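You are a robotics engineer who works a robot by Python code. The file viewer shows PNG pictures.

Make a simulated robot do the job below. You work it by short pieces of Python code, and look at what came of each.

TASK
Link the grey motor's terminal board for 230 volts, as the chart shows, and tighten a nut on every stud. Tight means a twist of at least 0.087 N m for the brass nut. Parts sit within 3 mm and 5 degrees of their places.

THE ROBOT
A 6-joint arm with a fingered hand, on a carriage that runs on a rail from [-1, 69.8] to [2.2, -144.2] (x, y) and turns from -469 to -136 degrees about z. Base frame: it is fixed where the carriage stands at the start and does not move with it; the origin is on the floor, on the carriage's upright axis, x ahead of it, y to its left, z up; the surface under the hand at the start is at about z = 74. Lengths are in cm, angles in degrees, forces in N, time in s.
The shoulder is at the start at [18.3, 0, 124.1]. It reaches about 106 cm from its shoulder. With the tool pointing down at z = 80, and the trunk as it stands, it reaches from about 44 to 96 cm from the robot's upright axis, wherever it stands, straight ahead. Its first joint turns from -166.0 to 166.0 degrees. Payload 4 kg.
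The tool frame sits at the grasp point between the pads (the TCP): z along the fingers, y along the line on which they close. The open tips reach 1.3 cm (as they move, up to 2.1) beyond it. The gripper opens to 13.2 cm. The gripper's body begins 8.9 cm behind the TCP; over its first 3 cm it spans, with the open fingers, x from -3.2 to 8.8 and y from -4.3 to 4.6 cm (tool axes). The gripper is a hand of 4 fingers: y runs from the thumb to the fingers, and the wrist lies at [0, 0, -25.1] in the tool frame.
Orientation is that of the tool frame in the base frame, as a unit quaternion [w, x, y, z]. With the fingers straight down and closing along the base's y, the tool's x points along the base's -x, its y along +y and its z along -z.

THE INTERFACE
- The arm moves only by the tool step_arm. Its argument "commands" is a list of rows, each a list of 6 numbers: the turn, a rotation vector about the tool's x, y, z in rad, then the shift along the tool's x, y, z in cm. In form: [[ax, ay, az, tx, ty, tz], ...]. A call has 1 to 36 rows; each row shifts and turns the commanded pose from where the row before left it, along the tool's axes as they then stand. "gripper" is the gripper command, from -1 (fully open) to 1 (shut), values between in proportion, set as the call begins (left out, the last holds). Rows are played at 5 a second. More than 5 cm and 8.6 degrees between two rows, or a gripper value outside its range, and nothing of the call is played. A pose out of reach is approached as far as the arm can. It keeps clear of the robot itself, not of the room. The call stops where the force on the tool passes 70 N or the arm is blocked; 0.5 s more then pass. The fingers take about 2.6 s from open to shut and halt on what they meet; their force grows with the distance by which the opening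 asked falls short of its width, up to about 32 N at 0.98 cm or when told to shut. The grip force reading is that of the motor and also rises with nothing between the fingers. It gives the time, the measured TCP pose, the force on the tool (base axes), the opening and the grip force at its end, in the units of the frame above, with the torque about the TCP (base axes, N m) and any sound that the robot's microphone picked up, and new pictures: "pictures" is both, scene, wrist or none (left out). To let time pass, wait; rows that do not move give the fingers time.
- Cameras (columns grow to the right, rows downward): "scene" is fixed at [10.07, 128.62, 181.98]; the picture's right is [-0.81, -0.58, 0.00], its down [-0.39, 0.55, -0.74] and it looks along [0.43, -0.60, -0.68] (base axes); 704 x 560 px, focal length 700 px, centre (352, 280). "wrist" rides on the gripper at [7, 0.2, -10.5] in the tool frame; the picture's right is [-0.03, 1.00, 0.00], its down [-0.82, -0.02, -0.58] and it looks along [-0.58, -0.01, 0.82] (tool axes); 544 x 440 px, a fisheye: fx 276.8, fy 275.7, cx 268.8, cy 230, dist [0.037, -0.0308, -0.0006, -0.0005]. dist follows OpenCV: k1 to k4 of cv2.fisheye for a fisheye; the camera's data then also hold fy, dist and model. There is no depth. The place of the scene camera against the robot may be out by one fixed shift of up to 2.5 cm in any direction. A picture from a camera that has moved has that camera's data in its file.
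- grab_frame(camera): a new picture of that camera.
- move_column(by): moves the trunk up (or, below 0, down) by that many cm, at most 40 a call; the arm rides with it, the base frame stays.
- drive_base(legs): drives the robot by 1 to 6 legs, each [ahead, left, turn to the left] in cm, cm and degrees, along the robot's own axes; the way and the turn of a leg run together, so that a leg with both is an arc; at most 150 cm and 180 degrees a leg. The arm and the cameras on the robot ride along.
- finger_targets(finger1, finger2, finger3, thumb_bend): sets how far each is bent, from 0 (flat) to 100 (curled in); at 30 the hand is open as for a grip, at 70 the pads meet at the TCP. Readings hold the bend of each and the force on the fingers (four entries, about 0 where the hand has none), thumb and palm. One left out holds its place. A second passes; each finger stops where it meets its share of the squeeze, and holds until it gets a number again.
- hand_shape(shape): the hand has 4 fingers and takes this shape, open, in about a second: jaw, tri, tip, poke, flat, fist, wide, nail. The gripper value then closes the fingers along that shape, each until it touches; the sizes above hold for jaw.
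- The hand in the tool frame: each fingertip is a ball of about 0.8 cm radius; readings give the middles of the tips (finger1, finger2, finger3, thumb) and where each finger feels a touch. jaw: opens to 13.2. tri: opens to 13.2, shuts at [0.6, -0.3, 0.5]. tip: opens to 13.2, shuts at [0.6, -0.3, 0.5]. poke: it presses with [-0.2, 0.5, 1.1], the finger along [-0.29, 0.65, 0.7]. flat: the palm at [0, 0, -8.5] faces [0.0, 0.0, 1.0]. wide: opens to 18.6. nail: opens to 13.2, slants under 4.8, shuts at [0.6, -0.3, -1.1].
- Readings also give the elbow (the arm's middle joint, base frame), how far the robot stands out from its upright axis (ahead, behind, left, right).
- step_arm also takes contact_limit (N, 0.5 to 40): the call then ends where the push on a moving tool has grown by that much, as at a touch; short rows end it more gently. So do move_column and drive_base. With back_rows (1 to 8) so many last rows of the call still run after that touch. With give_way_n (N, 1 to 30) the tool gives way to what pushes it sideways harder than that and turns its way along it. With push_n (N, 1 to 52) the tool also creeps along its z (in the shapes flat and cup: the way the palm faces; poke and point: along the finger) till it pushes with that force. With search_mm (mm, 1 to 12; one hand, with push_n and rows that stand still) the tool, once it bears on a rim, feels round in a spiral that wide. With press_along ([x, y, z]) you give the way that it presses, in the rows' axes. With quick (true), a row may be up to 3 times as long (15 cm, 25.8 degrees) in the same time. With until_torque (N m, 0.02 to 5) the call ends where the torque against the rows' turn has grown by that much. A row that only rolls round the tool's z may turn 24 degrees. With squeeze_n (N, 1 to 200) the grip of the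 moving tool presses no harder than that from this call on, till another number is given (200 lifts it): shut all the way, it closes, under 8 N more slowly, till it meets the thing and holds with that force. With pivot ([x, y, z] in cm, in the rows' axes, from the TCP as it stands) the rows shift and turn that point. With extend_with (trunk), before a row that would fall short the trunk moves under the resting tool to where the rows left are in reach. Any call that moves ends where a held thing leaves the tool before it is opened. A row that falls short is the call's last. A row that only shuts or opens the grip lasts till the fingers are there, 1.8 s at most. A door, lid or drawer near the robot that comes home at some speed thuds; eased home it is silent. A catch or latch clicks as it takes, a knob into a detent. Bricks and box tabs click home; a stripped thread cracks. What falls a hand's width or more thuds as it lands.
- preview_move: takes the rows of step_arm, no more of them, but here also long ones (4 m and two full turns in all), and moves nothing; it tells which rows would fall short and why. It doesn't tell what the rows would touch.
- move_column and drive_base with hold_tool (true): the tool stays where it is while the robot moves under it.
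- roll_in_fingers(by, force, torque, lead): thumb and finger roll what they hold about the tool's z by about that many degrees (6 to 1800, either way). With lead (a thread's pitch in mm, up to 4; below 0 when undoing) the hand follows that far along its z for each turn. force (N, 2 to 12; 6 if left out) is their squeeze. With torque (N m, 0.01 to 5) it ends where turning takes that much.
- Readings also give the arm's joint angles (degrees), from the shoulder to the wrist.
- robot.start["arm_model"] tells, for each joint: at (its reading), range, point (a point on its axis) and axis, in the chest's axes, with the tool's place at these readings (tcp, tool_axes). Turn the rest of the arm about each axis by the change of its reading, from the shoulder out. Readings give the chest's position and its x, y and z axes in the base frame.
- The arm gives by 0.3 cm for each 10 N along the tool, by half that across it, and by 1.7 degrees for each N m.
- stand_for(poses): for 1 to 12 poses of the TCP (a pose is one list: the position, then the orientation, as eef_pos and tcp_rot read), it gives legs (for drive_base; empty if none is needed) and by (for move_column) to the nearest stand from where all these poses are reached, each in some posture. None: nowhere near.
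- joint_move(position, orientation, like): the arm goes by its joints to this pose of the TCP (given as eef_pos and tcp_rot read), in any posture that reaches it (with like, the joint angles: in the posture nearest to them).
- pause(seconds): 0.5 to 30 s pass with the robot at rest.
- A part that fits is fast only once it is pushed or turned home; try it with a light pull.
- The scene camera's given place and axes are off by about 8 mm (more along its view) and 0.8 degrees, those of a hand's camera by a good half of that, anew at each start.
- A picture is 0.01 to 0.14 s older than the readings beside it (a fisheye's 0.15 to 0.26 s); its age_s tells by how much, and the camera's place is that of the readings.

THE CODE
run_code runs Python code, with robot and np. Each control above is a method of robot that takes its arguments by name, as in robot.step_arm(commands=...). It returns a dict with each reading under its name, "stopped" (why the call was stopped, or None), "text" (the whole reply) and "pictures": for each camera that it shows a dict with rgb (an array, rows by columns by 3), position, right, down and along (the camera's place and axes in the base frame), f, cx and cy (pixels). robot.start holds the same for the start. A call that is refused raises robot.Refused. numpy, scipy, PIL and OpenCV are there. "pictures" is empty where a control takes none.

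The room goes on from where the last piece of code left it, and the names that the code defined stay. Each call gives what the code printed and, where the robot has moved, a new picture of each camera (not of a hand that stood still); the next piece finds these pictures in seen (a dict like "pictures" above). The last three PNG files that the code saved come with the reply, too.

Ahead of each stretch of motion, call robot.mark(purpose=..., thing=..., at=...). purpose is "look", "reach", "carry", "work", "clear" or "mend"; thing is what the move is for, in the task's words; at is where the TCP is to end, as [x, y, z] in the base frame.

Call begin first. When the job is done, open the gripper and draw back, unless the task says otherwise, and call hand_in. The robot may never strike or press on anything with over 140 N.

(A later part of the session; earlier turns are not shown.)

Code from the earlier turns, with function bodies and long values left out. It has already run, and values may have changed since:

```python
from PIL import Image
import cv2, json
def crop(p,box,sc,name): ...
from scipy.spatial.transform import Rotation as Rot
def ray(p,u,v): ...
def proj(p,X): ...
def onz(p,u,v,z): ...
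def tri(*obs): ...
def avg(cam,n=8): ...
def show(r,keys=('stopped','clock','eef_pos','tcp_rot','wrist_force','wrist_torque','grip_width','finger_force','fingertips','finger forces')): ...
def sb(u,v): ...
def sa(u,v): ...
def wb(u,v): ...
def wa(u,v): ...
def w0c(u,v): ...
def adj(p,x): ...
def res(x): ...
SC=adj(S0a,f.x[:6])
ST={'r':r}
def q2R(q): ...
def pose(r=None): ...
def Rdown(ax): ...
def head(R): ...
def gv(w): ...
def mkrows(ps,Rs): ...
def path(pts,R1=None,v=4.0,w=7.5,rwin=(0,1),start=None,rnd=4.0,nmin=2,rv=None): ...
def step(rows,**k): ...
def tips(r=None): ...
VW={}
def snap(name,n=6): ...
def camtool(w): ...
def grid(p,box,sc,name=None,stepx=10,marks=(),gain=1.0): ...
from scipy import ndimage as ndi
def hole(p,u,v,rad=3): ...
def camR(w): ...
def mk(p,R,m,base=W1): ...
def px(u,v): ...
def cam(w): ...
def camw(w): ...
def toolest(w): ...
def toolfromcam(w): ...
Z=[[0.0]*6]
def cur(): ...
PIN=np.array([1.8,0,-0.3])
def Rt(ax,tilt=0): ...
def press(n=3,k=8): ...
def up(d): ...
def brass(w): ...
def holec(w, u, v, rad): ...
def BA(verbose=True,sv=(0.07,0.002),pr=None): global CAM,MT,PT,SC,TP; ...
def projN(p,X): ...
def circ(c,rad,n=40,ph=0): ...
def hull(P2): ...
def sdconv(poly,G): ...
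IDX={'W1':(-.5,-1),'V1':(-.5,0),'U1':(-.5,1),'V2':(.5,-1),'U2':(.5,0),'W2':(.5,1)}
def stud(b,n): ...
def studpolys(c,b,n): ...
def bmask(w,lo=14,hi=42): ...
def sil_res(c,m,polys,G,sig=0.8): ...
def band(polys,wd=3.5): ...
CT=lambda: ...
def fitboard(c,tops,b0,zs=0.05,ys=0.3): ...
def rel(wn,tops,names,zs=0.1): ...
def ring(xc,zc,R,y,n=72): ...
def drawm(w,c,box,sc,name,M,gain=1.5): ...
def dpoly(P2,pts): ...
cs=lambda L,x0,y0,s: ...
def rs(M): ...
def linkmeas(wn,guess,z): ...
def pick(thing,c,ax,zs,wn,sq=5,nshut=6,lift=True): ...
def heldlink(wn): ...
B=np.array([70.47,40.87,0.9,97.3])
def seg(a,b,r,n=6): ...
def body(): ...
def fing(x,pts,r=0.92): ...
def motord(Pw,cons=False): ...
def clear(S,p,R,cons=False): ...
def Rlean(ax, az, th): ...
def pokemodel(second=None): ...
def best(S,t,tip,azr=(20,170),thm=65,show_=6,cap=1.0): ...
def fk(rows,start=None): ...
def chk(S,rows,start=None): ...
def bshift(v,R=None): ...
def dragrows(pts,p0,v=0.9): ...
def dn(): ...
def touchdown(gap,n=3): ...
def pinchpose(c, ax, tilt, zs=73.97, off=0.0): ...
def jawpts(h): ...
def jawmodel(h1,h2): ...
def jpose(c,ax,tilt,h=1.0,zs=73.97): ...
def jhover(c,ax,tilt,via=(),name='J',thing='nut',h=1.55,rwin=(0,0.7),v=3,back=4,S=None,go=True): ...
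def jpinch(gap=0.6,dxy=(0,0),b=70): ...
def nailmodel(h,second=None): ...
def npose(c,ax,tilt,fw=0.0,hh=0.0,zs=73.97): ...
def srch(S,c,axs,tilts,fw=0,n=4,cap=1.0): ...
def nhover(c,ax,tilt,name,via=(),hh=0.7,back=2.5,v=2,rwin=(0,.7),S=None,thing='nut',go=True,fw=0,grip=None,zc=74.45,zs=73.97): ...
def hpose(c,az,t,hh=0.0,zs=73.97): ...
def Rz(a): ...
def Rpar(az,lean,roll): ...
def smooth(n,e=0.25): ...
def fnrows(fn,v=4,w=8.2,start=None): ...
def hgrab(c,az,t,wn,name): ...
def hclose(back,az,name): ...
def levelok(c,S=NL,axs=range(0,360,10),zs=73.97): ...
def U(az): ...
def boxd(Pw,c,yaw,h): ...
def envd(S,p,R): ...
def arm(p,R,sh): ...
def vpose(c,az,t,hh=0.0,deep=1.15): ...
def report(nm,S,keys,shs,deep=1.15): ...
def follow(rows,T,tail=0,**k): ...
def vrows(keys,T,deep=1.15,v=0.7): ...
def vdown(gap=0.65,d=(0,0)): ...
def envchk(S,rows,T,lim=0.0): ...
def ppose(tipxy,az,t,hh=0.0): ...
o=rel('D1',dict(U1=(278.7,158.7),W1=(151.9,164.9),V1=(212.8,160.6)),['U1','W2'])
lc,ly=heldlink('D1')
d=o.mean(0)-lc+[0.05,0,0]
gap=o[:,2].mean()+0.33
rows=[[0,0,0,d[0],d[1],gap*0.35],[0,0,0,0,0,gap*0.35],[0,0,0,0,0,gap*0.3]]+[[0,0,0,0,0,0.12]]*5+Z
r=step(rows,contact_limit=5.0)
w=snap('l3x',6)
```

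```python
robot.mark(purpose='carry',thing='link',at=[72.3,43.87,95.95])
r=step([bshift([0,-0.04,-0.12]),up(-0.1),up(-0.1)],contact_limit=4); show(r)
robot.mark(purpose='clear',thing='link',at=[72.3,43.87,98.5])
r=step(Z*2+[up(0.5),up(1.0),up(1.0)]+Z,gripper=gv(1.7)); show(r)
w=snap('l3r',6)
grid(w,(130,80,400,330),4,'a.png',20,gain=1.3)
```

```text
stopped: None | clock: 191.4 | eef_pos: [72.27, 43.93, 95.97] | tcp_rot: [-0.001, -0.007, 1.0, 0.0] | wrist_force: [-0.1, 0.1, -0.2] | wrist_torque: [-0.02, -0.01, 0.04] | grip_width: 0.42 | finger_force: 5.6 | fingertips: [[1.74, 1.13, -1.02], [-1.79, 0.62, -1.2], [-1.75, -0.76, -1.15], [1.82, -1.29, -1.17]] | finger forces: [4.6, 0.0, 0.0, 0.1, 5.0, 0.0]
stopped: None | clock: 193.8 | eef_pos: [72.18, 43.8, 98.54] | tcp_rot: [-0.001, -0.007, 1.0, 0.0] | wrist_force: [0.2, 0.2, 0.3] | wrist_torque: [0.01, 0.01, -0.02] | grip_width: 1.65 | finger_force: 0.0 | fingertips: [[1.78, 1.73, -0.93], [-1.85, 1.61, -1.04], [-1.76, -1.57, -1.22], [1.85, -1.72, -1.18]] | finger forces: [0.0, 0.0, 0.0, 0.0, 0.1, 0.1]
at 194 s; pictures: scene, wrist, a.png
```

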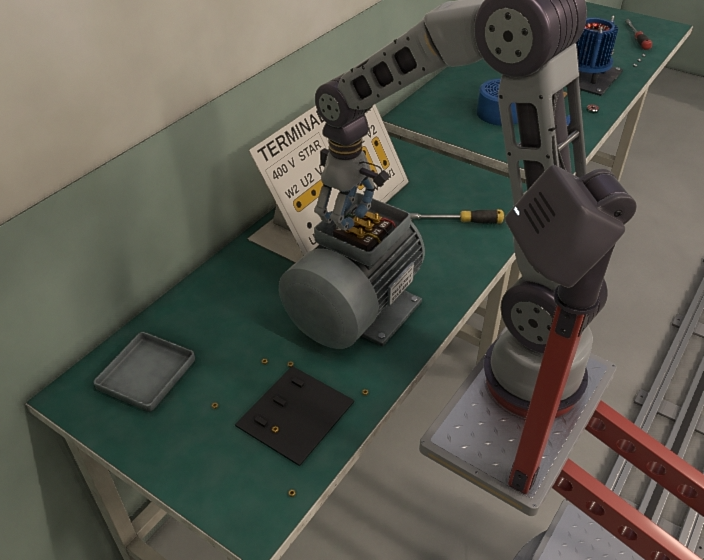

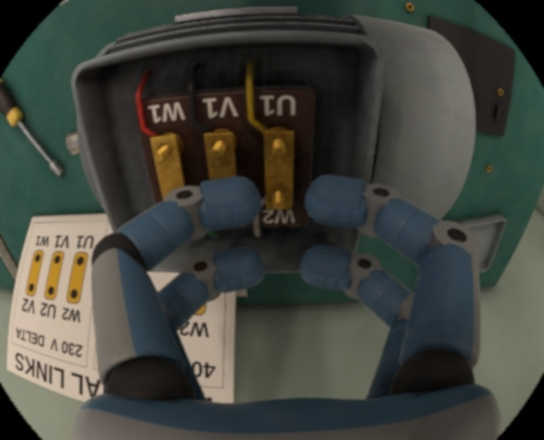

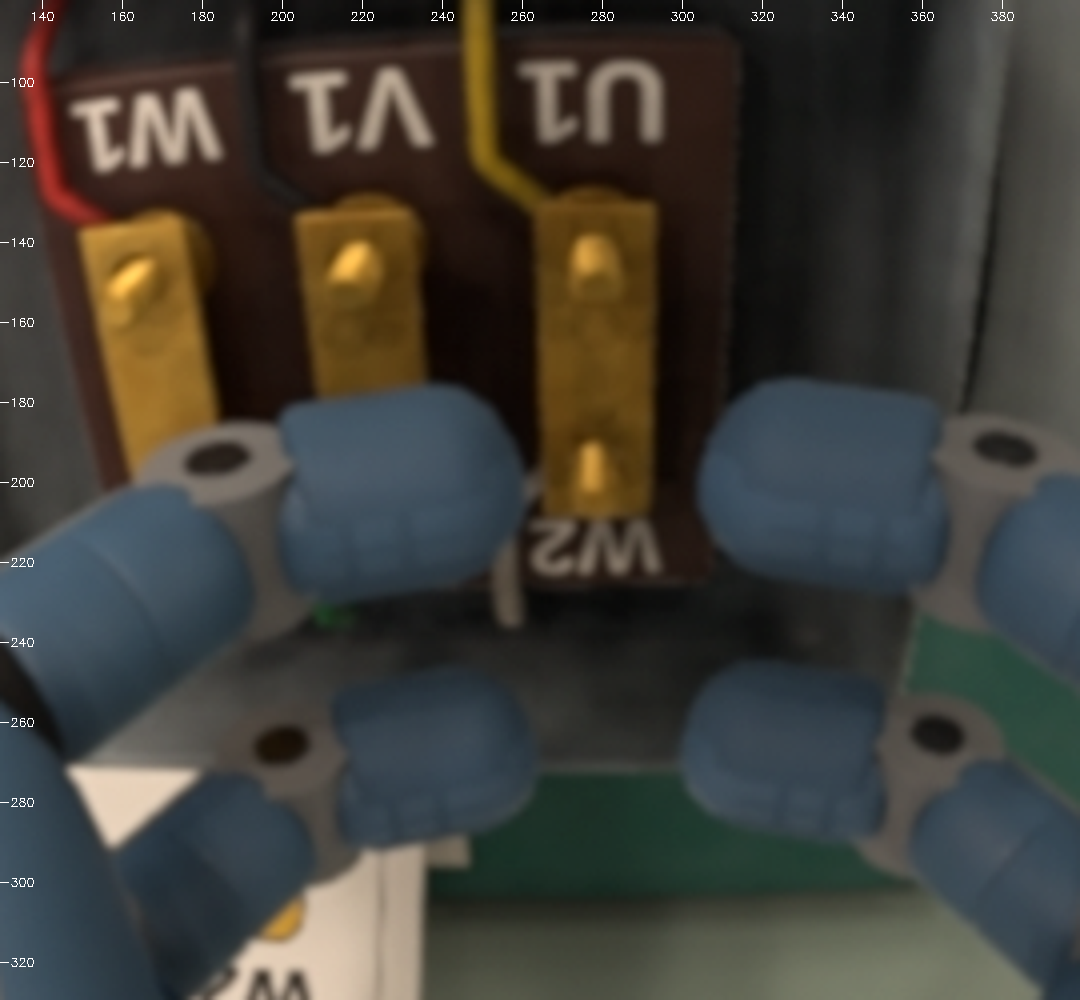

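```python
print(PT)
S=nailmodel(1.72)
c=np.array([76.74,65.5]); Rg=Rt(180); tgt=np.r_[c,73.95+1.9]-Rg.apply(PIN)
T=cur()
rows=path([[73.5,48,100.5],[78.5,65.7,99],[78.54,65.6,82],tgt],Rg,v=4.2,start=T,rnd=7)
print(envchk(S,rows,T)); print([np.round(p,1).tolist() for p,_ in fk(rows,T)])
w=VW['l3r']; 
for k in [(76.74,65.5,74.45),(72.1,63.16,74.45),(56,60.4,74.45),(77.4,79.1,74.45),(64.34,77.04,75.06),(54.1,85,74.45)]: print(k,proj(cam(w),k),proj(SC,k))
s=avg('scene',8); grid(s,(190,330,400,510),5,'a.png',20,[proj(SC,k) for k in [(76.74,65.5,74.45),(72.1,63.16,74.45),(56,60.4,74.45),(77.4,79.1,74.45),(64.34,77.04,75.06),(54.1,85,74.45)]],1.3)
```

```text
{'L1a': array([87.805, 57.605, 74.123]), 'L1b': array([89.683, 59.681, 74.126]), 'L1': array([88.733, 58.617, 74.102]), 'L3a': array([60.05 , 66.064, 74.716]), 'L3b': array([61.154, 68.637, 74.728]), 'n4': array([77.348, 79.163, 74.414]), 'n5': array([64.339, 77.039, 75.056]), 'n6': array([54.105, 84.99 , 74.438]), 'm2': array([56.668, 63.208, 74.305]), 'm3': array([56.413, 80.042, 74.435]), 'm4': array([71.219, 80.277, 74.437]), 'tV2': array([71.794, 38.039, 97.201]), 'tW1': array([68.946, 38.07 , 97.288]), 'tU2': array([71.712, 40.847, 97.238]), 'tV1': array([68.926, 40.813, 97.262]), 'tW2': array([71.65 , 43.683, 97.239]), 'tU1': array([68.888, 43.647, 97.224]), 'c1': array([64.015, 33.677, 96.61 ]), 'c2': array([76.768, 33.936, 96.747]), 'c3': array([76.789, 48.041, 96.532]), 'c4': array([63.828, 47.9  , 96.54 ]), 'dr': array([78.044,  9.391, 74.434]), 'n3': array([56.024, 60.377, 74.45 ]), 'n2': array([72.095, 63.155, 74.45 ]), 'L2b': array([77.525, 60.821, 74.12 ]), 'L2a': array([80.31 , 61.106, 74.099]), 'm1': array([71.394, 63.405, 74.562]), 'K3b': array([60.038, 76.484, 74.739]), 'K3a': array([58.932, 73.912, 74.742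]), 'J3a': array([58.572, 74.006, 74.728]), 'J3b': array([59.383, 76.686, 74.733]), 'n1': array([76.74 , 65.517, 74.45 ])}
{'motor': 1.45, 'mat': 4.82, 'ridge': 6.51, 'lid': 7.69} 14
every row is in reach
True
[[72.5, 44.7, 98.9], [73.1, 46.6, 99.6], [74.0, 49.7, 100.1], [75.0, 53.5, 100.0], [76.1, 57.2, 99.7], [77.2, 60.9, 99.2], [78.1, 64.1, 97.2], [78.5, 65.5, 93.7], [78.5, 65.6, 89.8], [78.5, 65.6, 85.9], [78.5, 65.6, 82.0], [78.5, 65.5, 78.7], [78.5, 65.5, 76.6], [78.5, 65.5, 75.6]]
(76.74, 65.5, 74.45) [424.266 156.904] [264.436 360.541]
(72.1, 63.16, 74.45) [416.596 124.549] [290.103 363.451]
(56, 60.4, 74.45) [409.217   5.891] [365.253 391.685]
(77.4, 79.1, 74.45) [487.952 168.712] [214.297 404.416]
(64.34, 77.04, 75.06) [499.392  91.587] [274.851 428.509]
(54.1, 85, 74.45) [530.726  47.78 ] [291.557 492.358]
at 194 s; pictures: scene, wrist, a.png
```

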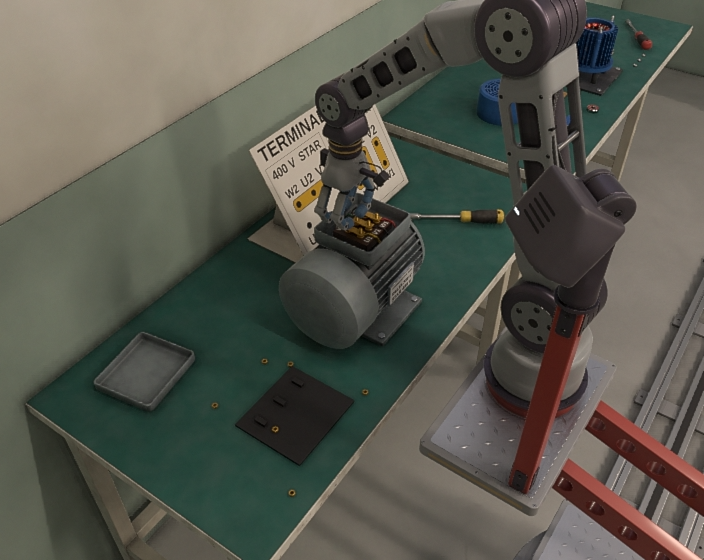

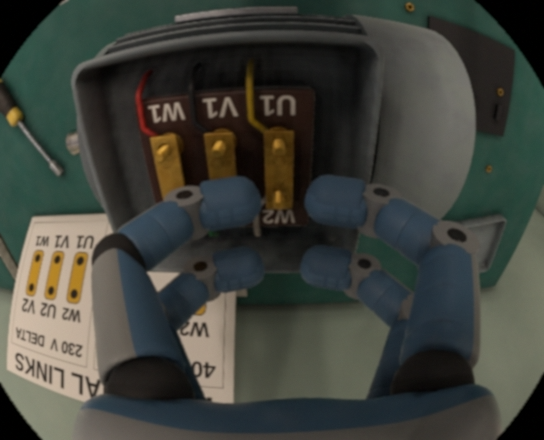

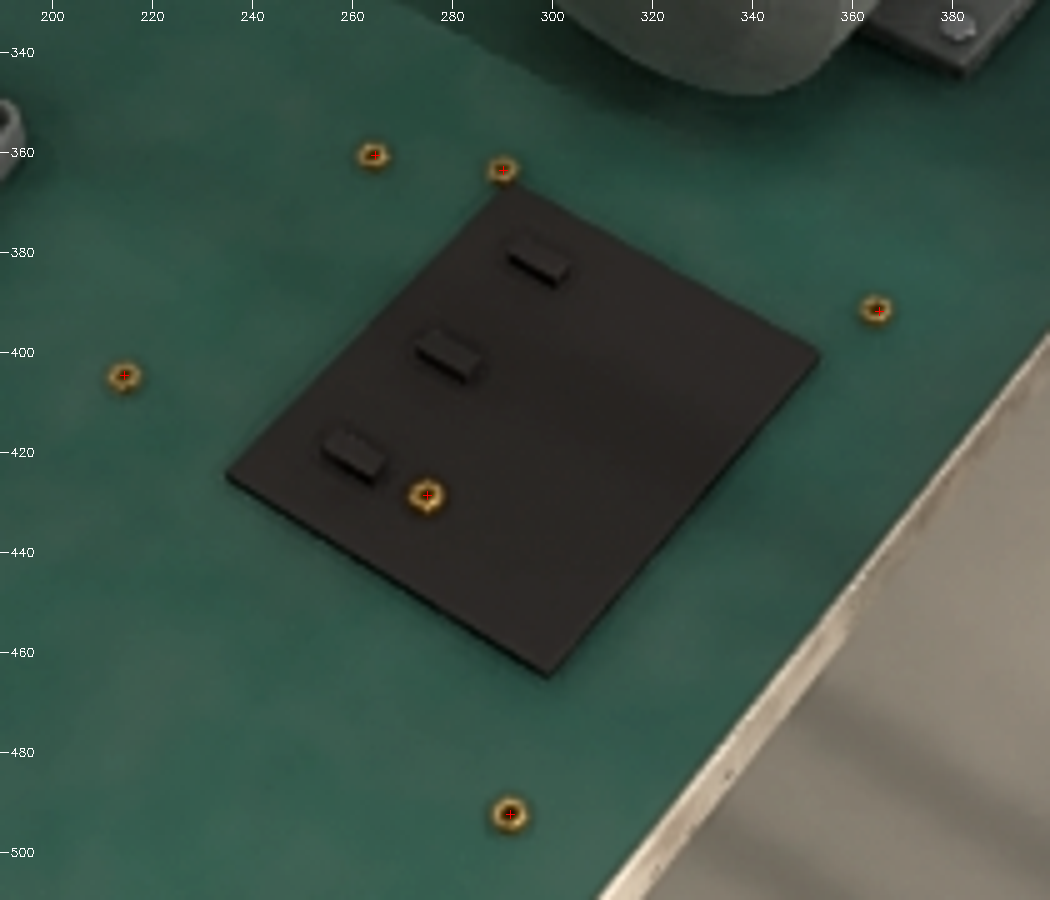

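```python
c=np.array([76.74,65.5]); Rg=Rt(192); tgt=np.r_[c,73.95+1.7]-Rg.apply(PIN)
T=cur()
rows=path([[73.5,48,100.5],[78.7,66.3,99],[78.6,66.0,82],tgt],Rg,v=4.2,start=T,rnd=7)
if envchk(S,rows,T,0.8):
    robot.mark(purpose='reach',thing='nut',at=tgt.tolist())
    r=step(rows+Z*2); show(r)
    w=snap('n1h',8); u=proj(cam(w),[*c,74.45]); print(u)
    grid(w,(int(u[0])-35,int(u[1])-35,int(u[0])+35,int(u[1])+35),12,'a.png',10,[u],1.8)
```

```text
{'motor': 1.65, 'mat': 4.46, 'ridge': 6.07, 'lid': 8.26} 14
every row is in reach
stopped: None | clock: 197.1 | eef_pos: [78.55, 66.0, 75.43] | tcp_rot: [0.0, -0.103, 0.995, 0.002] | wrist_force: [0.5, 0.0, -0.4] | wrist_torque: [0.02, -0.02, 0.02] | grip_width: 1.65 | finger_force: 0.1 | fingertips: [[1.78, 1.73, -0.93], [-1.85, 1.61, -1.04], [-1.76, -1.57, -1.22], [1.85, -1.72, -1.18]] | finger forces: [0.1, 0.0, 0.0, 0.1, 0.0, 0.0]
[278.144 179.846]
at 197 s; pictures: scene, wrist, a.png
```

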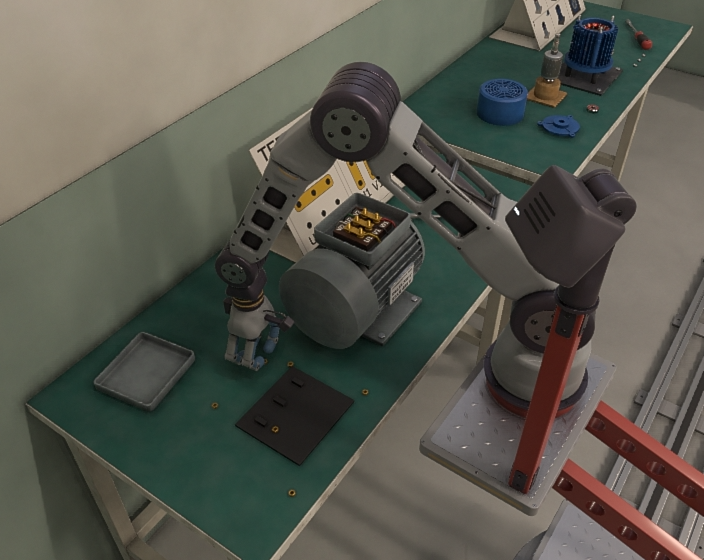

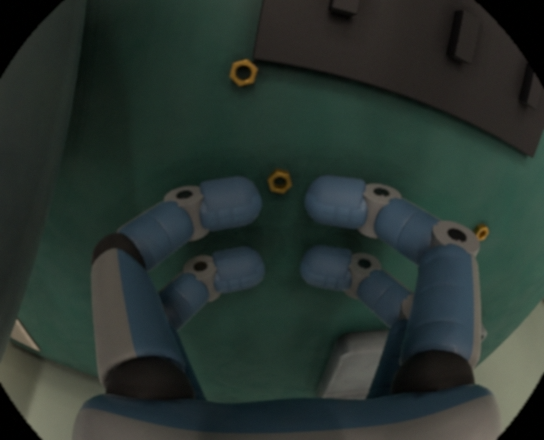

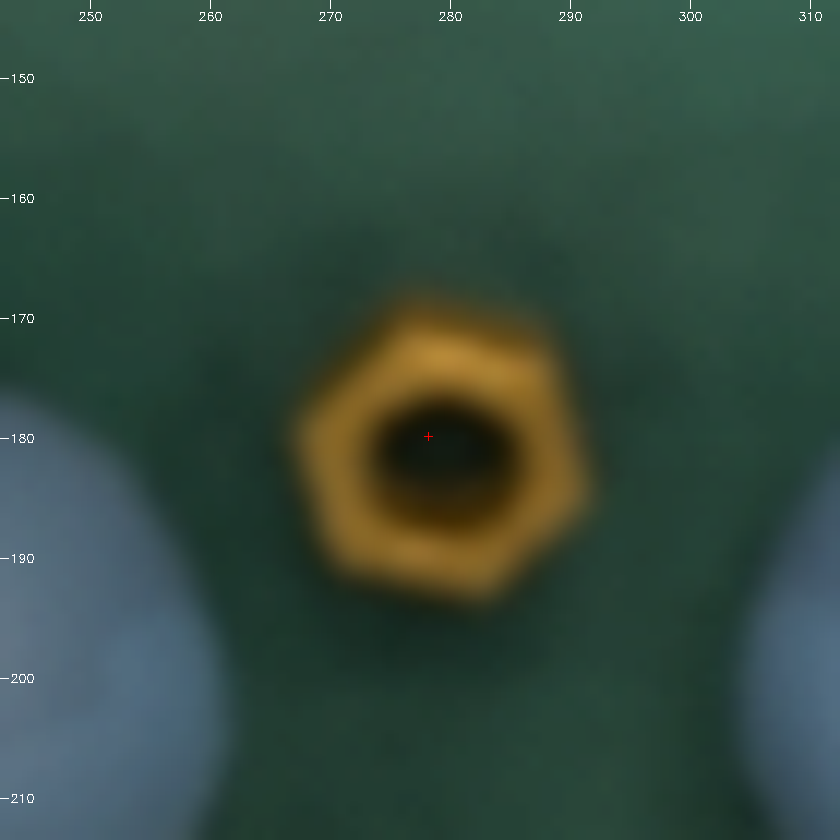

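```python
from scipy.optimize import minimize
def projv(c,X): return np.array([proj(c,x) for x in X])
def nutpolys(c,ctr,phi,af=1.0,th=0.5,rh=0.3,Rn=None):
    a=np.radians(phi+30+60*np.arange(6)); H=np.c_[np.cos(a),np.sin(a),0*a]*af/np.sqrt(3)
    b=np.linspace(0,2*np.pi,20,endpoint=False); O=np.c_[np.cos(b),np.sin(b),0*b]*rh; d=np.array([0,0,th/2])
    f=(lambda X:X) if Rn is None else Rn.apply
    return [projv(c,ctr+f(X)) for X in (H+d,H-d,O+d,O-d)]
def nutrender(c,ctr,phi,box,af=1.0,th=0.5,rh=0.3,Rn=None,ss=6,sig=1.0):
    P=[((p-box[:2]+.5)*ss-.5) for p in nutpolys(c,ctr,phi,af,th,rh,Rn)]
    sh=((box[3]-box[1])*ss,(box[2]-box[0])*ss); M=[]
    for p in (cv2.convexHull(np.vstack(P[:2]).astype(np.float32))[:,0],P[0],P[1],P[2],P[3]):
        m=np.zeros(sh,np.uint8); cv2.fillPoly(m,[(p*16).round().astype(np.int32)],255,cv2.LINE_AA,4); M.append(m/255.)
    return M
def nutfit(w,c0,zs=73.95,af=1.02,th=0.5,name='a.png',free=False):
    c=cam(w); u=proj(c,[*c0,zs+th/2]); box=np.r_[u-24,u+24].round().astype(int)
    im=w['rgb'][box[1]:box[3],box[0]:box[2]].astype(float); t=im[...,0]-0.5*im[...,1]-0.5*im[...,2]
    m=t>0.5*t.max(); yy,xx=np.nonzero(m); c1=onz(c,xx.mean()+box[0],yy.mean()+box[1],zs+th*0.8)[:2]
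    ds=lambda a:ndi.gaussian_filter(cv2.resize(a,(48,48),interpolation=cv2.INTER_AREA),1.0)
    def cost(x):
        M=nutrender(c,np.r_[x[:2],zs+th/2],x[2]*100,box,x[3] if free else af,th)
        top=M[1]*(1-M[3]); side=M[0]*(1-M[1]); inner=M[3]*(1-M[4])
        A=np.c_[ds(top).ravel(),ds(side).ravel(),ds(inner).ravel(),np.ones(48*48)]
        k=np.linalg.lstsq(A,t.ravel(),rcond=None)[0]; return np.mean((A@k-t.ravel())**2)
    best=min(([*c1,p/100,af] for p in range(0,60,10)),key=cost); x0=np.array(best)
    g=minimize(cost,x0,method='Nelder-Mead',options=dict(initial_simplex=[x0]+[x0+0.04*e for e in np.eye(4)],xatol=0.002,fatol=0.01,maxfev=250))
    x=g.x; phi=(x[2]*100)%60
    grid(w,tuple(box),16,name,10,nutpolys(c,np.r_[x[:2],zs+th/2],phi,x[3] if free else af,th),1.8)
    print('nut',x[:2].round(3),'flat normal',round(phi,1),'headings',[round((phi+90+60*k)%360) for k in range(6)],'af',x[3].round(3) if free else af,'rms',np.sqrt(g.fun).round(2)); return x[:2],phi
c,phi=nutfit(VW['n1h'],(76.8,65.55),free=True)
_=nutfit(VW['n1h'],(72.1,63.16),name='b.png',free=True)
```

```text
nut [76.888 65.596] flat normal 58.2 headings [148, 208, 268, 328, 28, 88] af 1.016 rms 2.99
nut [72.233 63.176] flat normal 23.2 headings [113, 173, 233, 293, 353, 53] af 1.019 rms 5.89
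at 197 s; pictures: a.png, b.png
```

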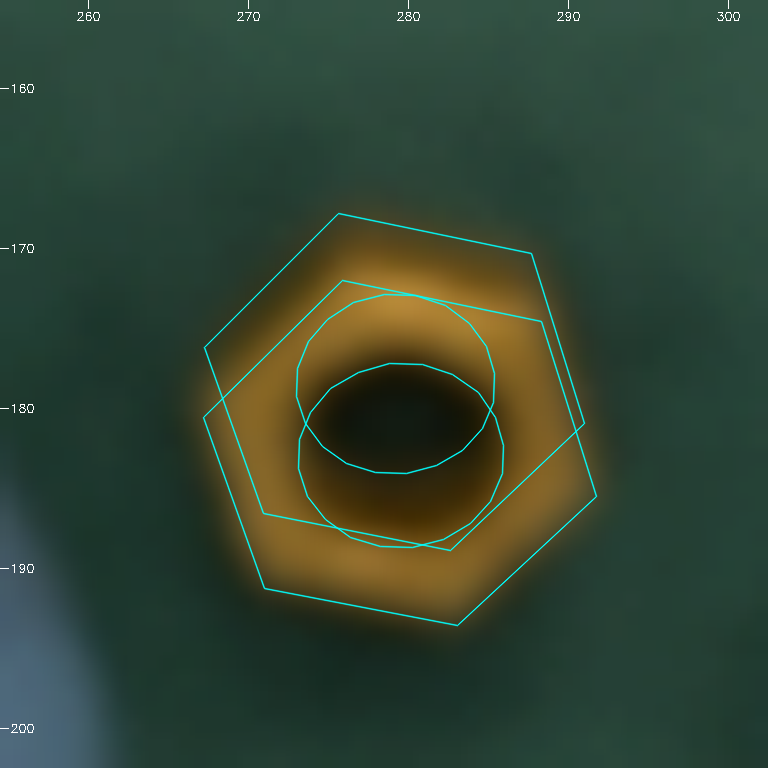

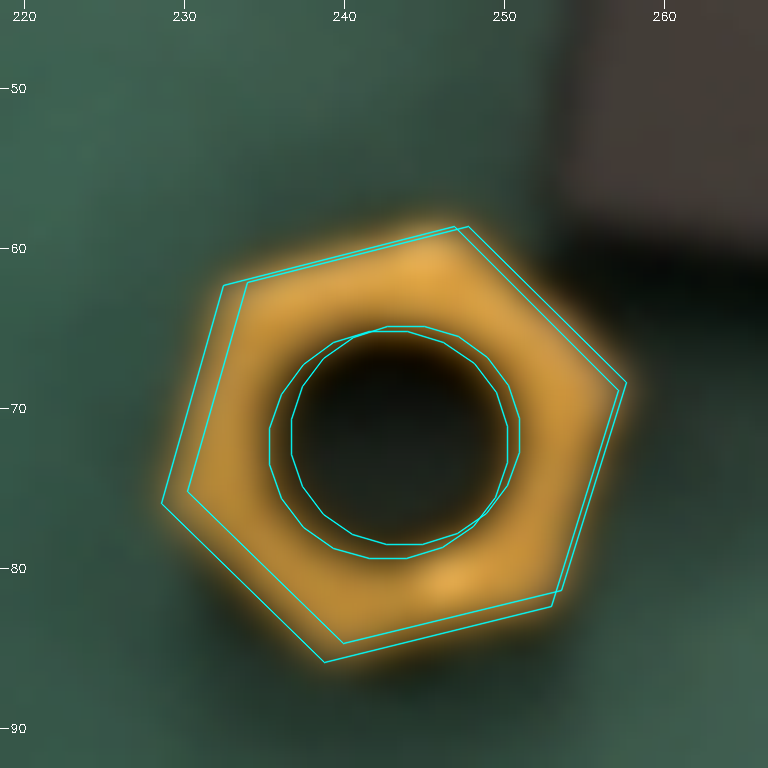

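```python
p,R=npose(c,208,0); print(envd(S,p,R))
ok=pick('nut',c,208,73.95,'n1h'); print(ok)
w=VW['n1hl' if ok else 'n1hc']; grid(w,(220,150,340,250),8,'a.png',10,gain=1.6)
```

```text
{'motor': np.float64(3.242560784136897), 'mat': np.float64(3.119184701155492), 'ridge': np.float64(4.897103873065025), 'lid': np.float64(8.816527556083495)}
stopped: None | eef_pos: [78.32, 66.49, 73.67] | wrist_force: [-0.9, 0.7, 0.3]
press [78.32, 66.48, 73.66] [0.2, -0.2, 2.4] [-0.1, -0.01, 2.14] 199.6
[[1.83, 1.57, -0.33], [-1.8, 1.61, -0.3], None, [1.77, -1.7, -0.32]]
stopped: None | clock: 201.0 | eef_pos: [78.33, 66.41, 73.71] | tcp_rot: [0.001, -0.244, 0.97, -0.002] | wrist_force: [-0.4, 0.8, 1.4] | wrist_torque: [-0.02, 0.02, -0.04] | grip_width: 0.41 | finger_force: 5.5 | fingertips: [[1.76, 1.01, -1.11], [-1.77, 0.6, -1.26], [-1.85, -0.61, -1.2], [1.76, -1.12, -1.1]] | finger forces: [5.0, 0.0, 0.1, 0.0, 4.4, 0.0]
[[1.92, 0.39, -0.76], None, None, [1.8, -0.65, -0.77]]
stopped: None | clock: 202.2 | eef_pos: [78.4, 66.43, 76.62] | tcp_rot: [0.001, -0.244, 0.97, -0.002] | wrist_force: [-0.2, 0.9, -0.3] | wrist_torque: [0.0, 0.05, -0.01] | grip_width: 0.33 | finger_force: 5.2 | fingertips: [[1.76, 1.01, -1.11], [-1.77, 0.6, -1.26], [-1.85, -0.61, -1.2], [1.76, -1.12, -1.1]] | finger forces: [4.0, 0.0, 0.0, 0.0, 4.0, 0.0]
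[[1.83, 0.42, -0.55], None, None, [1.76, -0.6, -0.52]]
True
at 202 s; pictures: scene, wrist, a.png
```

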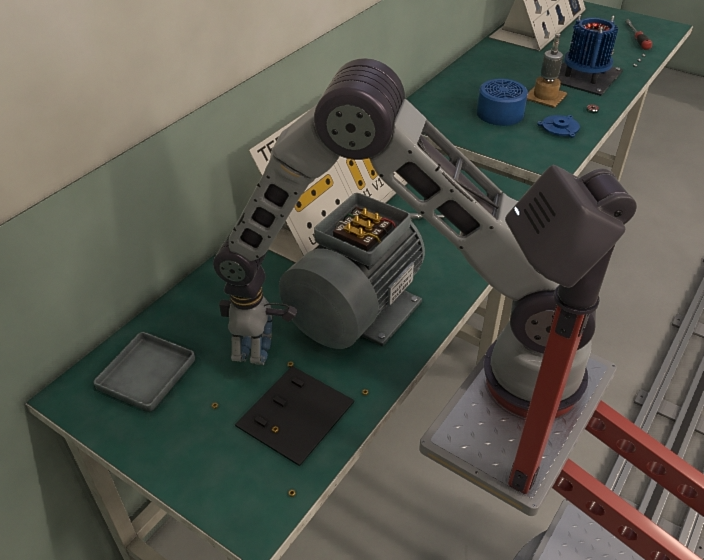

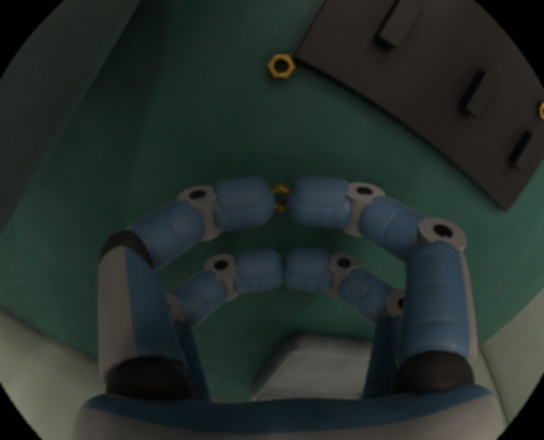

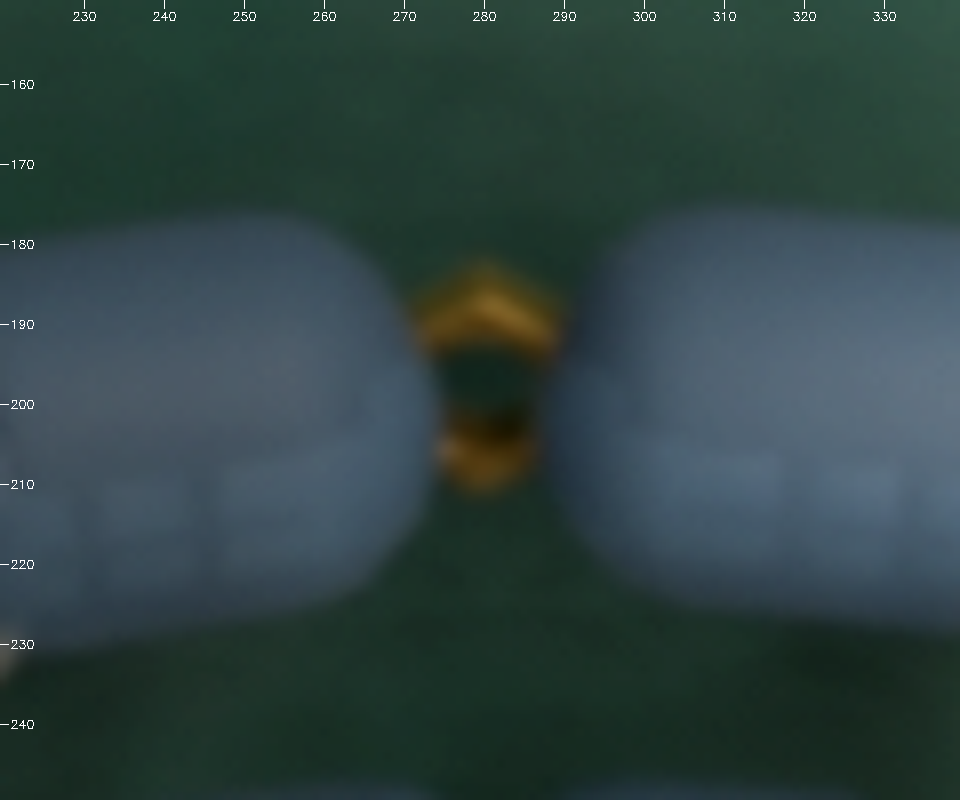

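```python
FL=Rot.from_euler('x',180,degrees=True)
def heldnut(w,z=-0.51,name='a.png',tilt=False):
    c=CT(); box=np.array([256,174,304,222]); im=w['rgb'][box[1]:box[3],box[0]:box[2]].astype(float); t=im[...,0]-0.5*im[...,1]-0.5*im[...,2]
    blue=ndi.gaussian_filter(im[...,2]-0.5*im[...,0]-0.5*im[...,1],0.7)>7; ok=(~ndi.binary_dilation(blue,iterations=1)).ravel()
    ds=lambda a:ndi.gaussian_filter(cv2.resize(a,(48,48),interpolation=cv2.INTER_AREA),1.0)
    Rn=lambda x:Rot.from_rotvec([0,x[3] if tilt else 0,0])*FL
    def cost(x):
        M=nutrender(c,np.r_[x[:2],z],x[2]*100,box,1.02,0.5,Rn=Rn(x))
        top=M[1]*(1-M[3]); side=M[0]*(1-M[1]); inner=M[3]*(1-M[4]); gy=np.mgrid[:48,:48][0]/24-1
        A=np.c_[ds(top).ravel(),(ds(top)*gy).ravel(),ds(side).ravel(),ds(inner).ravel(),np.ones(48*48)][ok]
        k=np.linalg.lstsq(A,t.ravel()[ok],rcond=None)[0]; return np.mean((A@k-t.ravel()[ok])**2)
    x0=np.array(min(([a,-0.08,0.3,0] for a in np.arange(1.5,2.1,0.1)),key=cost))
    g=minimize(cost,x0,method='Nelder-Mead',options=dict(initial_simplex=[x0]+[x0+0.05*e for e in np.eye(4)],xatol=0.002,fatol=0.005,maxfev=300)); x=g.x
    grid(w,tuple(box),16,name,10,nutpolys(c,np.r_[x[:2],z],x[2]*100,1.02,0.5,Rn=Rn(x)),2.0)
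    print('held',x[:2].round(3),'turn',round(x[2]*100-30,1),'tilt',round(np.degrees(x[3]),1) if tilt else '-','rms',np.sqrt(g.fun).round(2)); return np.r_[x[:2],z]
hn=heldnut(VW['n1hl']); _=heldnut(VW['n1hc'],name='b.png'); _=heldnut(VW['n1hl'],name='c.png',tilt=True)
print(B,stud(B,'W2'))
SH=nailmodel(1.06)
def carryrows(hn,name,ax,gap=0.6,via=None,v=4.2):
    Rg=Rt(ax); T=cur(); tgt=np.r_[stud(B,name),97.3+gap+0.25]-Rg.apply(hn); p=T[0]
    via=via or [[p[0],p[1]+0.3,99.5],[tgt[0],tgt[1]+1,100.8]]
    rows=path(via+[tgt],Rg,v=v,start=T,rnd=6,rwin=(0.3,0.9)); ok=envchk(SH,rows,T,0.5)
    print([np.round(p,1).tolist() for p,_ in fk(rows,T)]); return rows,tgt,T,ok
rows,tgt,T,ok=carryrows(hn,'W2',230); print(ok)
```

```text
held [ 1.806 -0.076] turn -2.4 tilt - rms 5.15
held [ 1.696 -0.024] turn 2.1 tilt - rms 5.53
held [ 1.775 -0.071] turn -1.8 tilt -7.5 rms 4.77
[70.47 40.87  0.9  97.3 ] [71.826 43.692]
{'motor': 2.83, 'mat': 5.52, 'ridge': 6.47, 'lid': 9.13} 14
every row is in reach
[[78.4, 66.4, 77.6], [78.4, 66.5, 79.8], [78.4, 66.5, 83.1], [78.4, 66.5, 87.0], [78.4, 66.6, 91.0], [78.3, 66.5, 95.0], [77.9, 64.9, 98.4], [77.0, 61.4, 99.8], [76.0, 57.6, 100.1], [74.9, 53.8, 100.3], [73.9, 49.9, 100.5], [73.2, 46.8, 100.1], [72.9, 45.4, 98.6], [72.9, 45.1, 97.6]]
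True
at 202 s; pictures: scene, wrist, a.png, b.png, c.png
```

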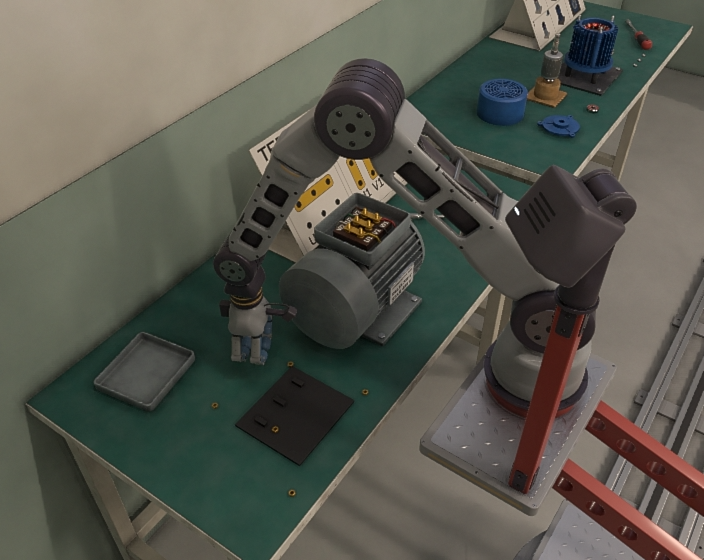

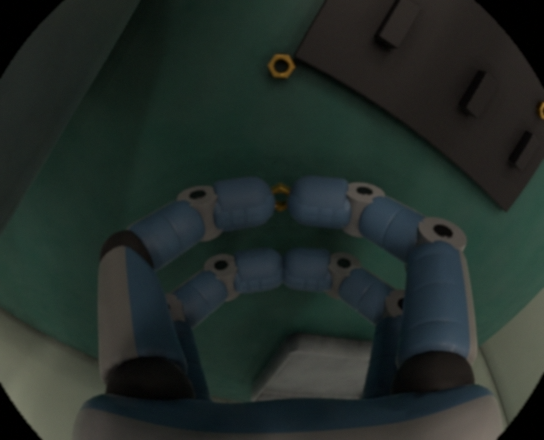

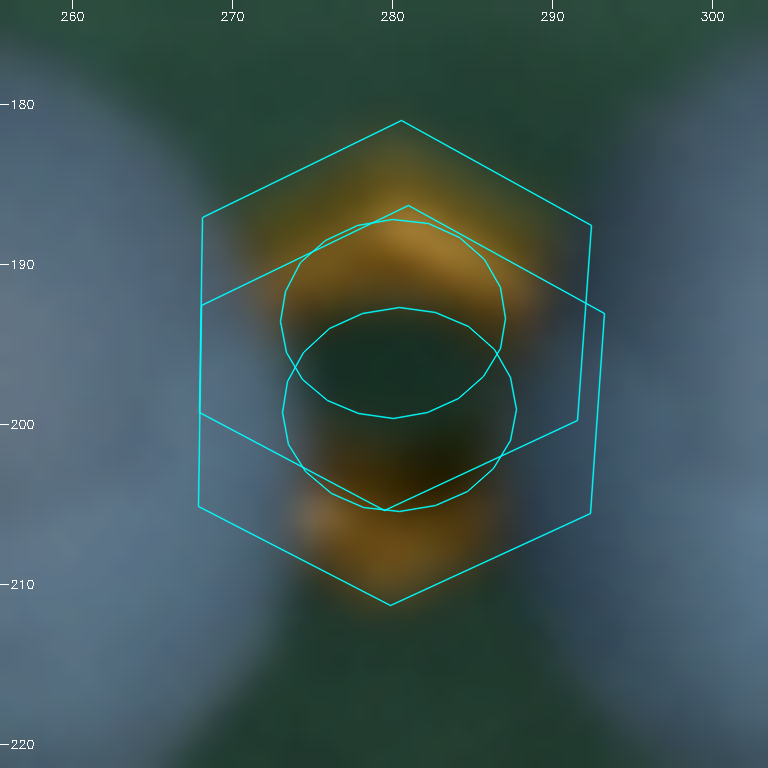

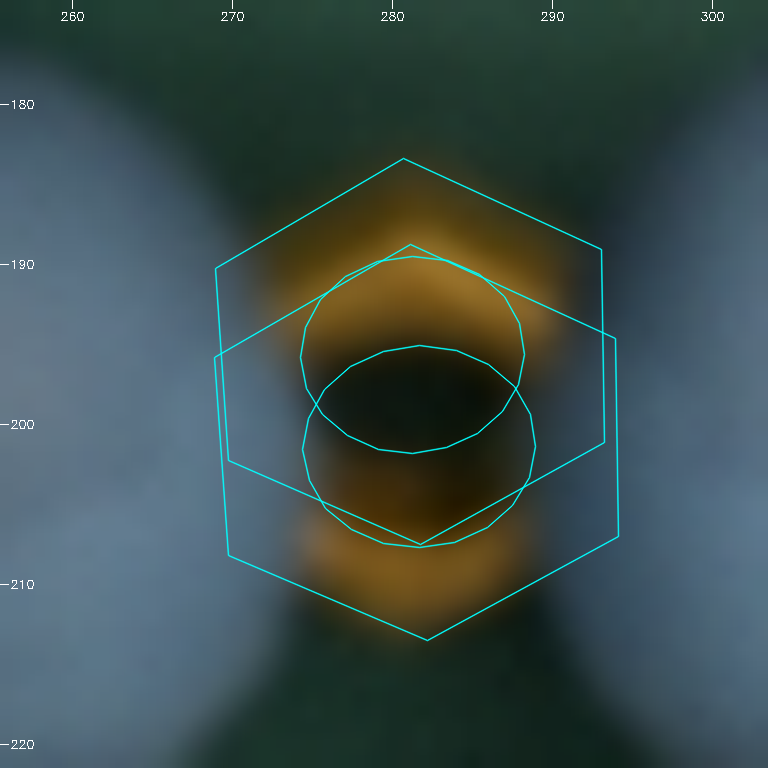

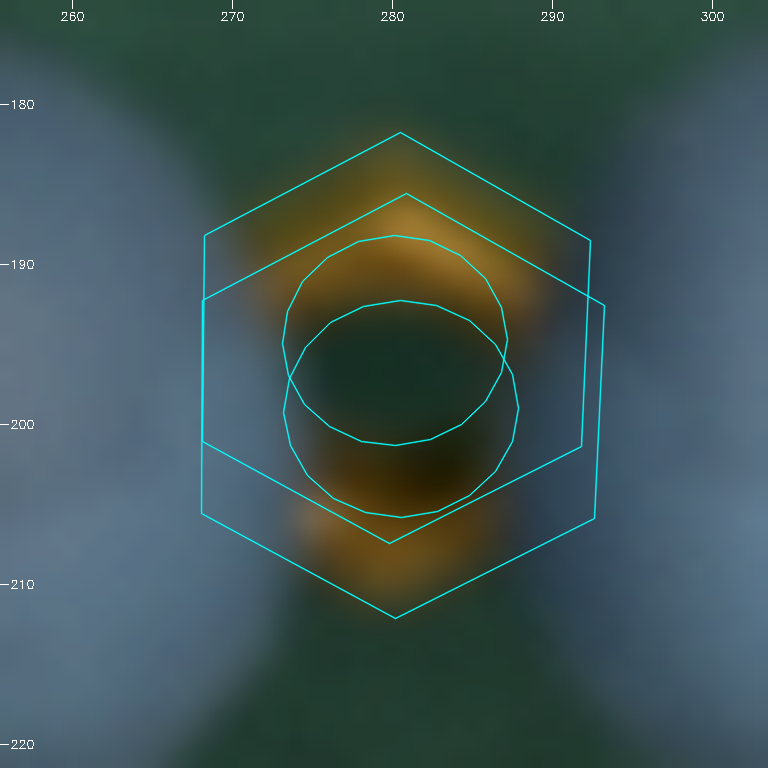

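```python
hn=np.array([1.76,-0.07,-0.5])
rows,tgt,T,ok=carryrows(hn,'W2',230,gap=0.55)
robot.mark(purpose='carry',thing='nut',at=tgt.tolist())
r=follow(rows,T,tail=2); show(r); print(r['touch'],r['joint angles'])
w=snap('n1a',8); c_=cam(w)
grid(w,(170,90,390,260),5,'a.png',10,[proj(c_,[*stud(B,n),97.3]) for n in IDX],1.5)
print({n:proj(c_,[*stud(B,n),97.3]).round(1) for n in IDX})
_=heldnut(w,name='b.png',tilt=True)
```

```text
{'motor': 2.83, 'mat': 5.52, 'ridge': 6.47, 'lid': 9.13} 14
every row is in reach
[[78.4, 66.4, 77.6], [78.4, 66.5, 79.8], [78.4, 66.5, 83.1], [78.4, 66.5, 87.1], [78.4, 66.6, 91.0], [78.3, 66.5, 95.0], [77.9, 64.9, 98.4], [77.0, 61.4, 99.8], [75.9, 57.5, 100.1], [74.9, 53.7, 100.3], [73.9, 49.9, 100.5], [73.1, 46.7, 100.1], [72.9, 45.4, 98.6], [72.9, 45.1, 97.6]]
stopped: None | clock: 205.5 | eef_pos: [72.98, 45.06, 97.36] | tcp_rot: [0.001, -0.424, 0.906, -0.001] | wrist_force: [-0.6, 0.2, 0.6] | wrist_torque: [0.02, -0.01, 0.01] | grip_width: 0.34 | finger_force: 5.5 | fingertips: [[1.84, 0.91, -1.02], [-1.77, 0.6, -1.26], [-1.85, -0.61, -1.2], [1.76, -1.12, -1.1]] | finger forces: [3.9, 0.0, 0.0, 0.2, 3.8, 0.0]
[[1.81, 0.43, -0.41], None, None, [1.81, -0.58, -0.39]] [4.1, 12.7, 0.0, 119.2, -0.1, 48.0, -144.1]
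{'W1': array([237.7,  46.3]), 'V1': array([289.1,  99.9]), 'U1': array([333.3, 151.9]), 'V2': array([185.7,  98.1]), 'U2': array([236.1, 146.1]), 'W2': array([281.7, 191.3])}
held [ 2.617 -0.01 ] turn -59.1 tilt 25.1 rms 10.52
at 206 s; pictures: scene, wrist, a.png, b.png
```

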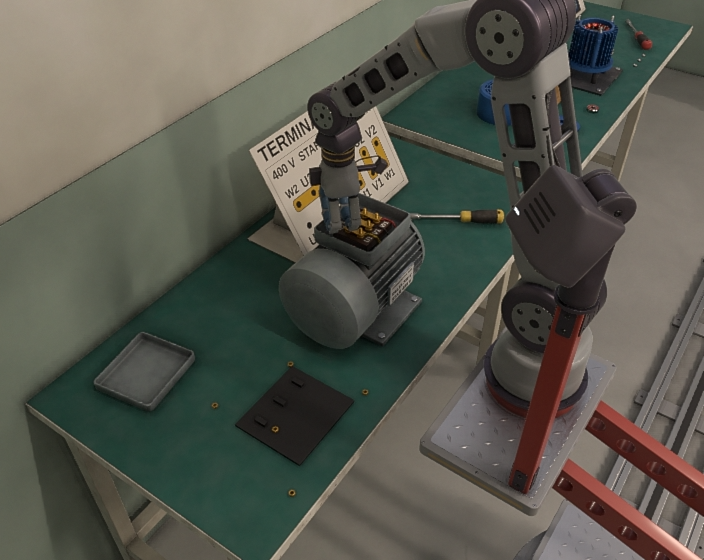

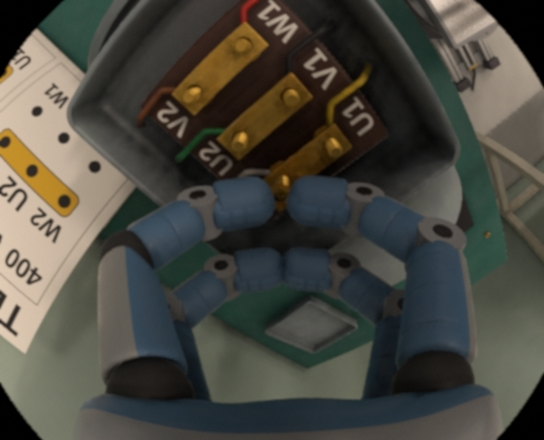

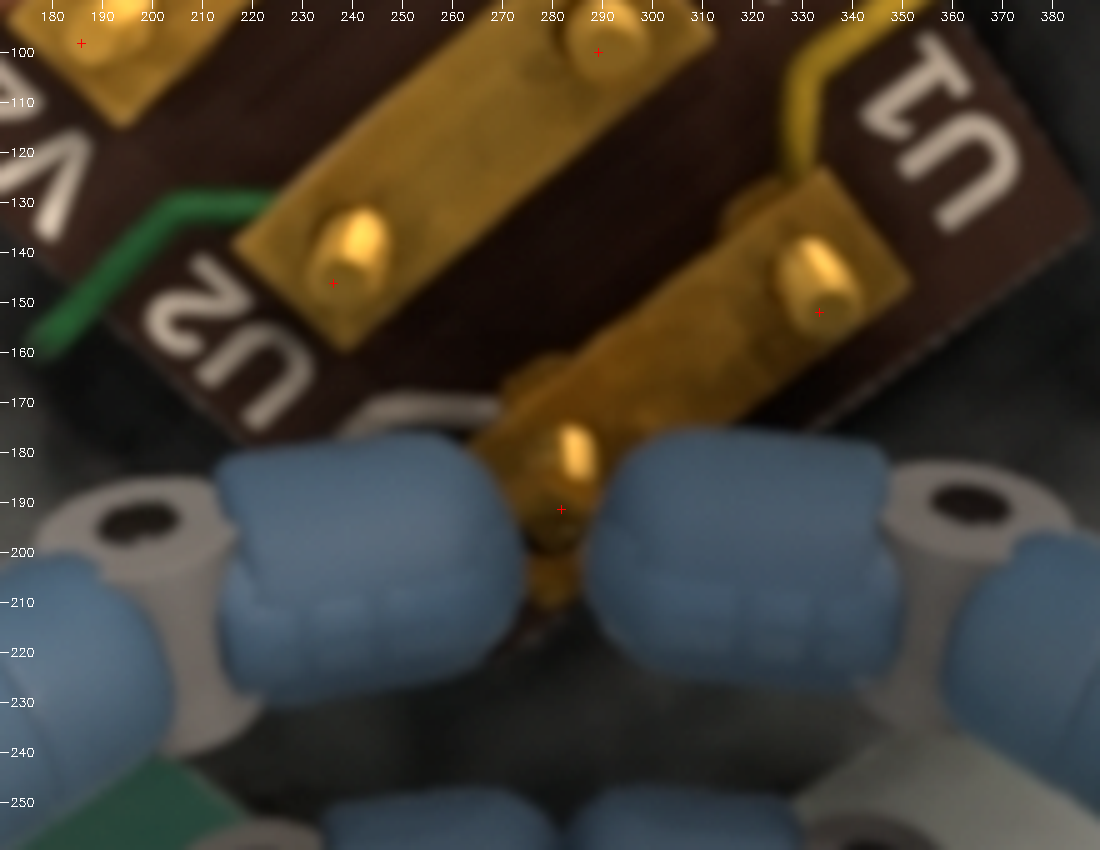

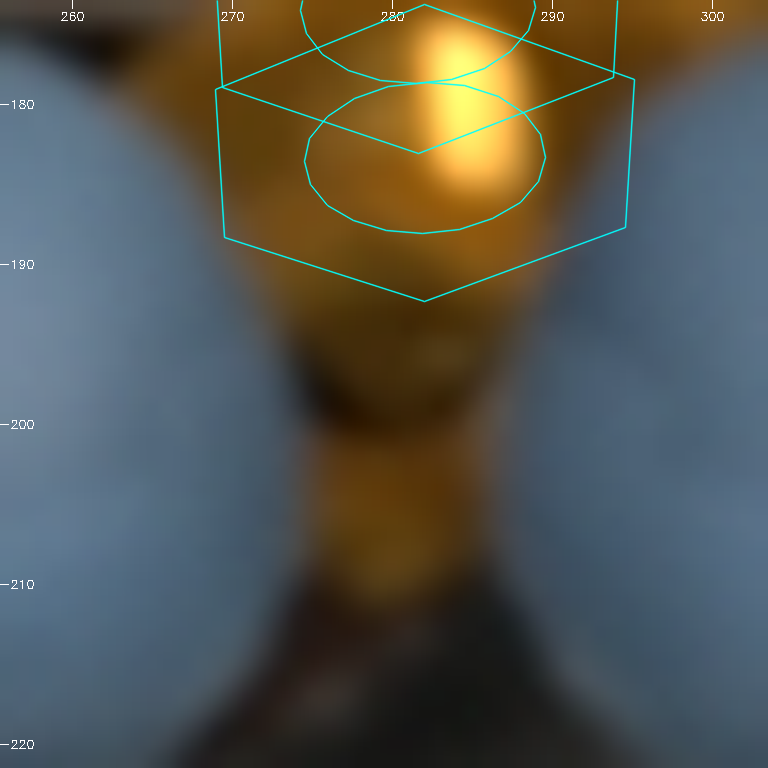

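```python
w=snap('n1a',16); c_=cam(w)
a=grid(w,(255,168,305,220),12,None,10,gain=2.2); b=grid(VW['n1hl'],(255,168,305,220),12,None,10,gain=2.6)
Image.fromarray(np.hstack([a,b])).save('a.png')
grid(w,(165,25,355,170),6,'b.png',10,gain=1.3)
print(toolfromcam(w)[0],w['position'],robot.grab_frame(camera='wrist')['text'])
```

```text
[72.954 45.033 97.342] [ 68.34  39.66 107.84] taken
at 206 s; pictures: a.png, b.png
```

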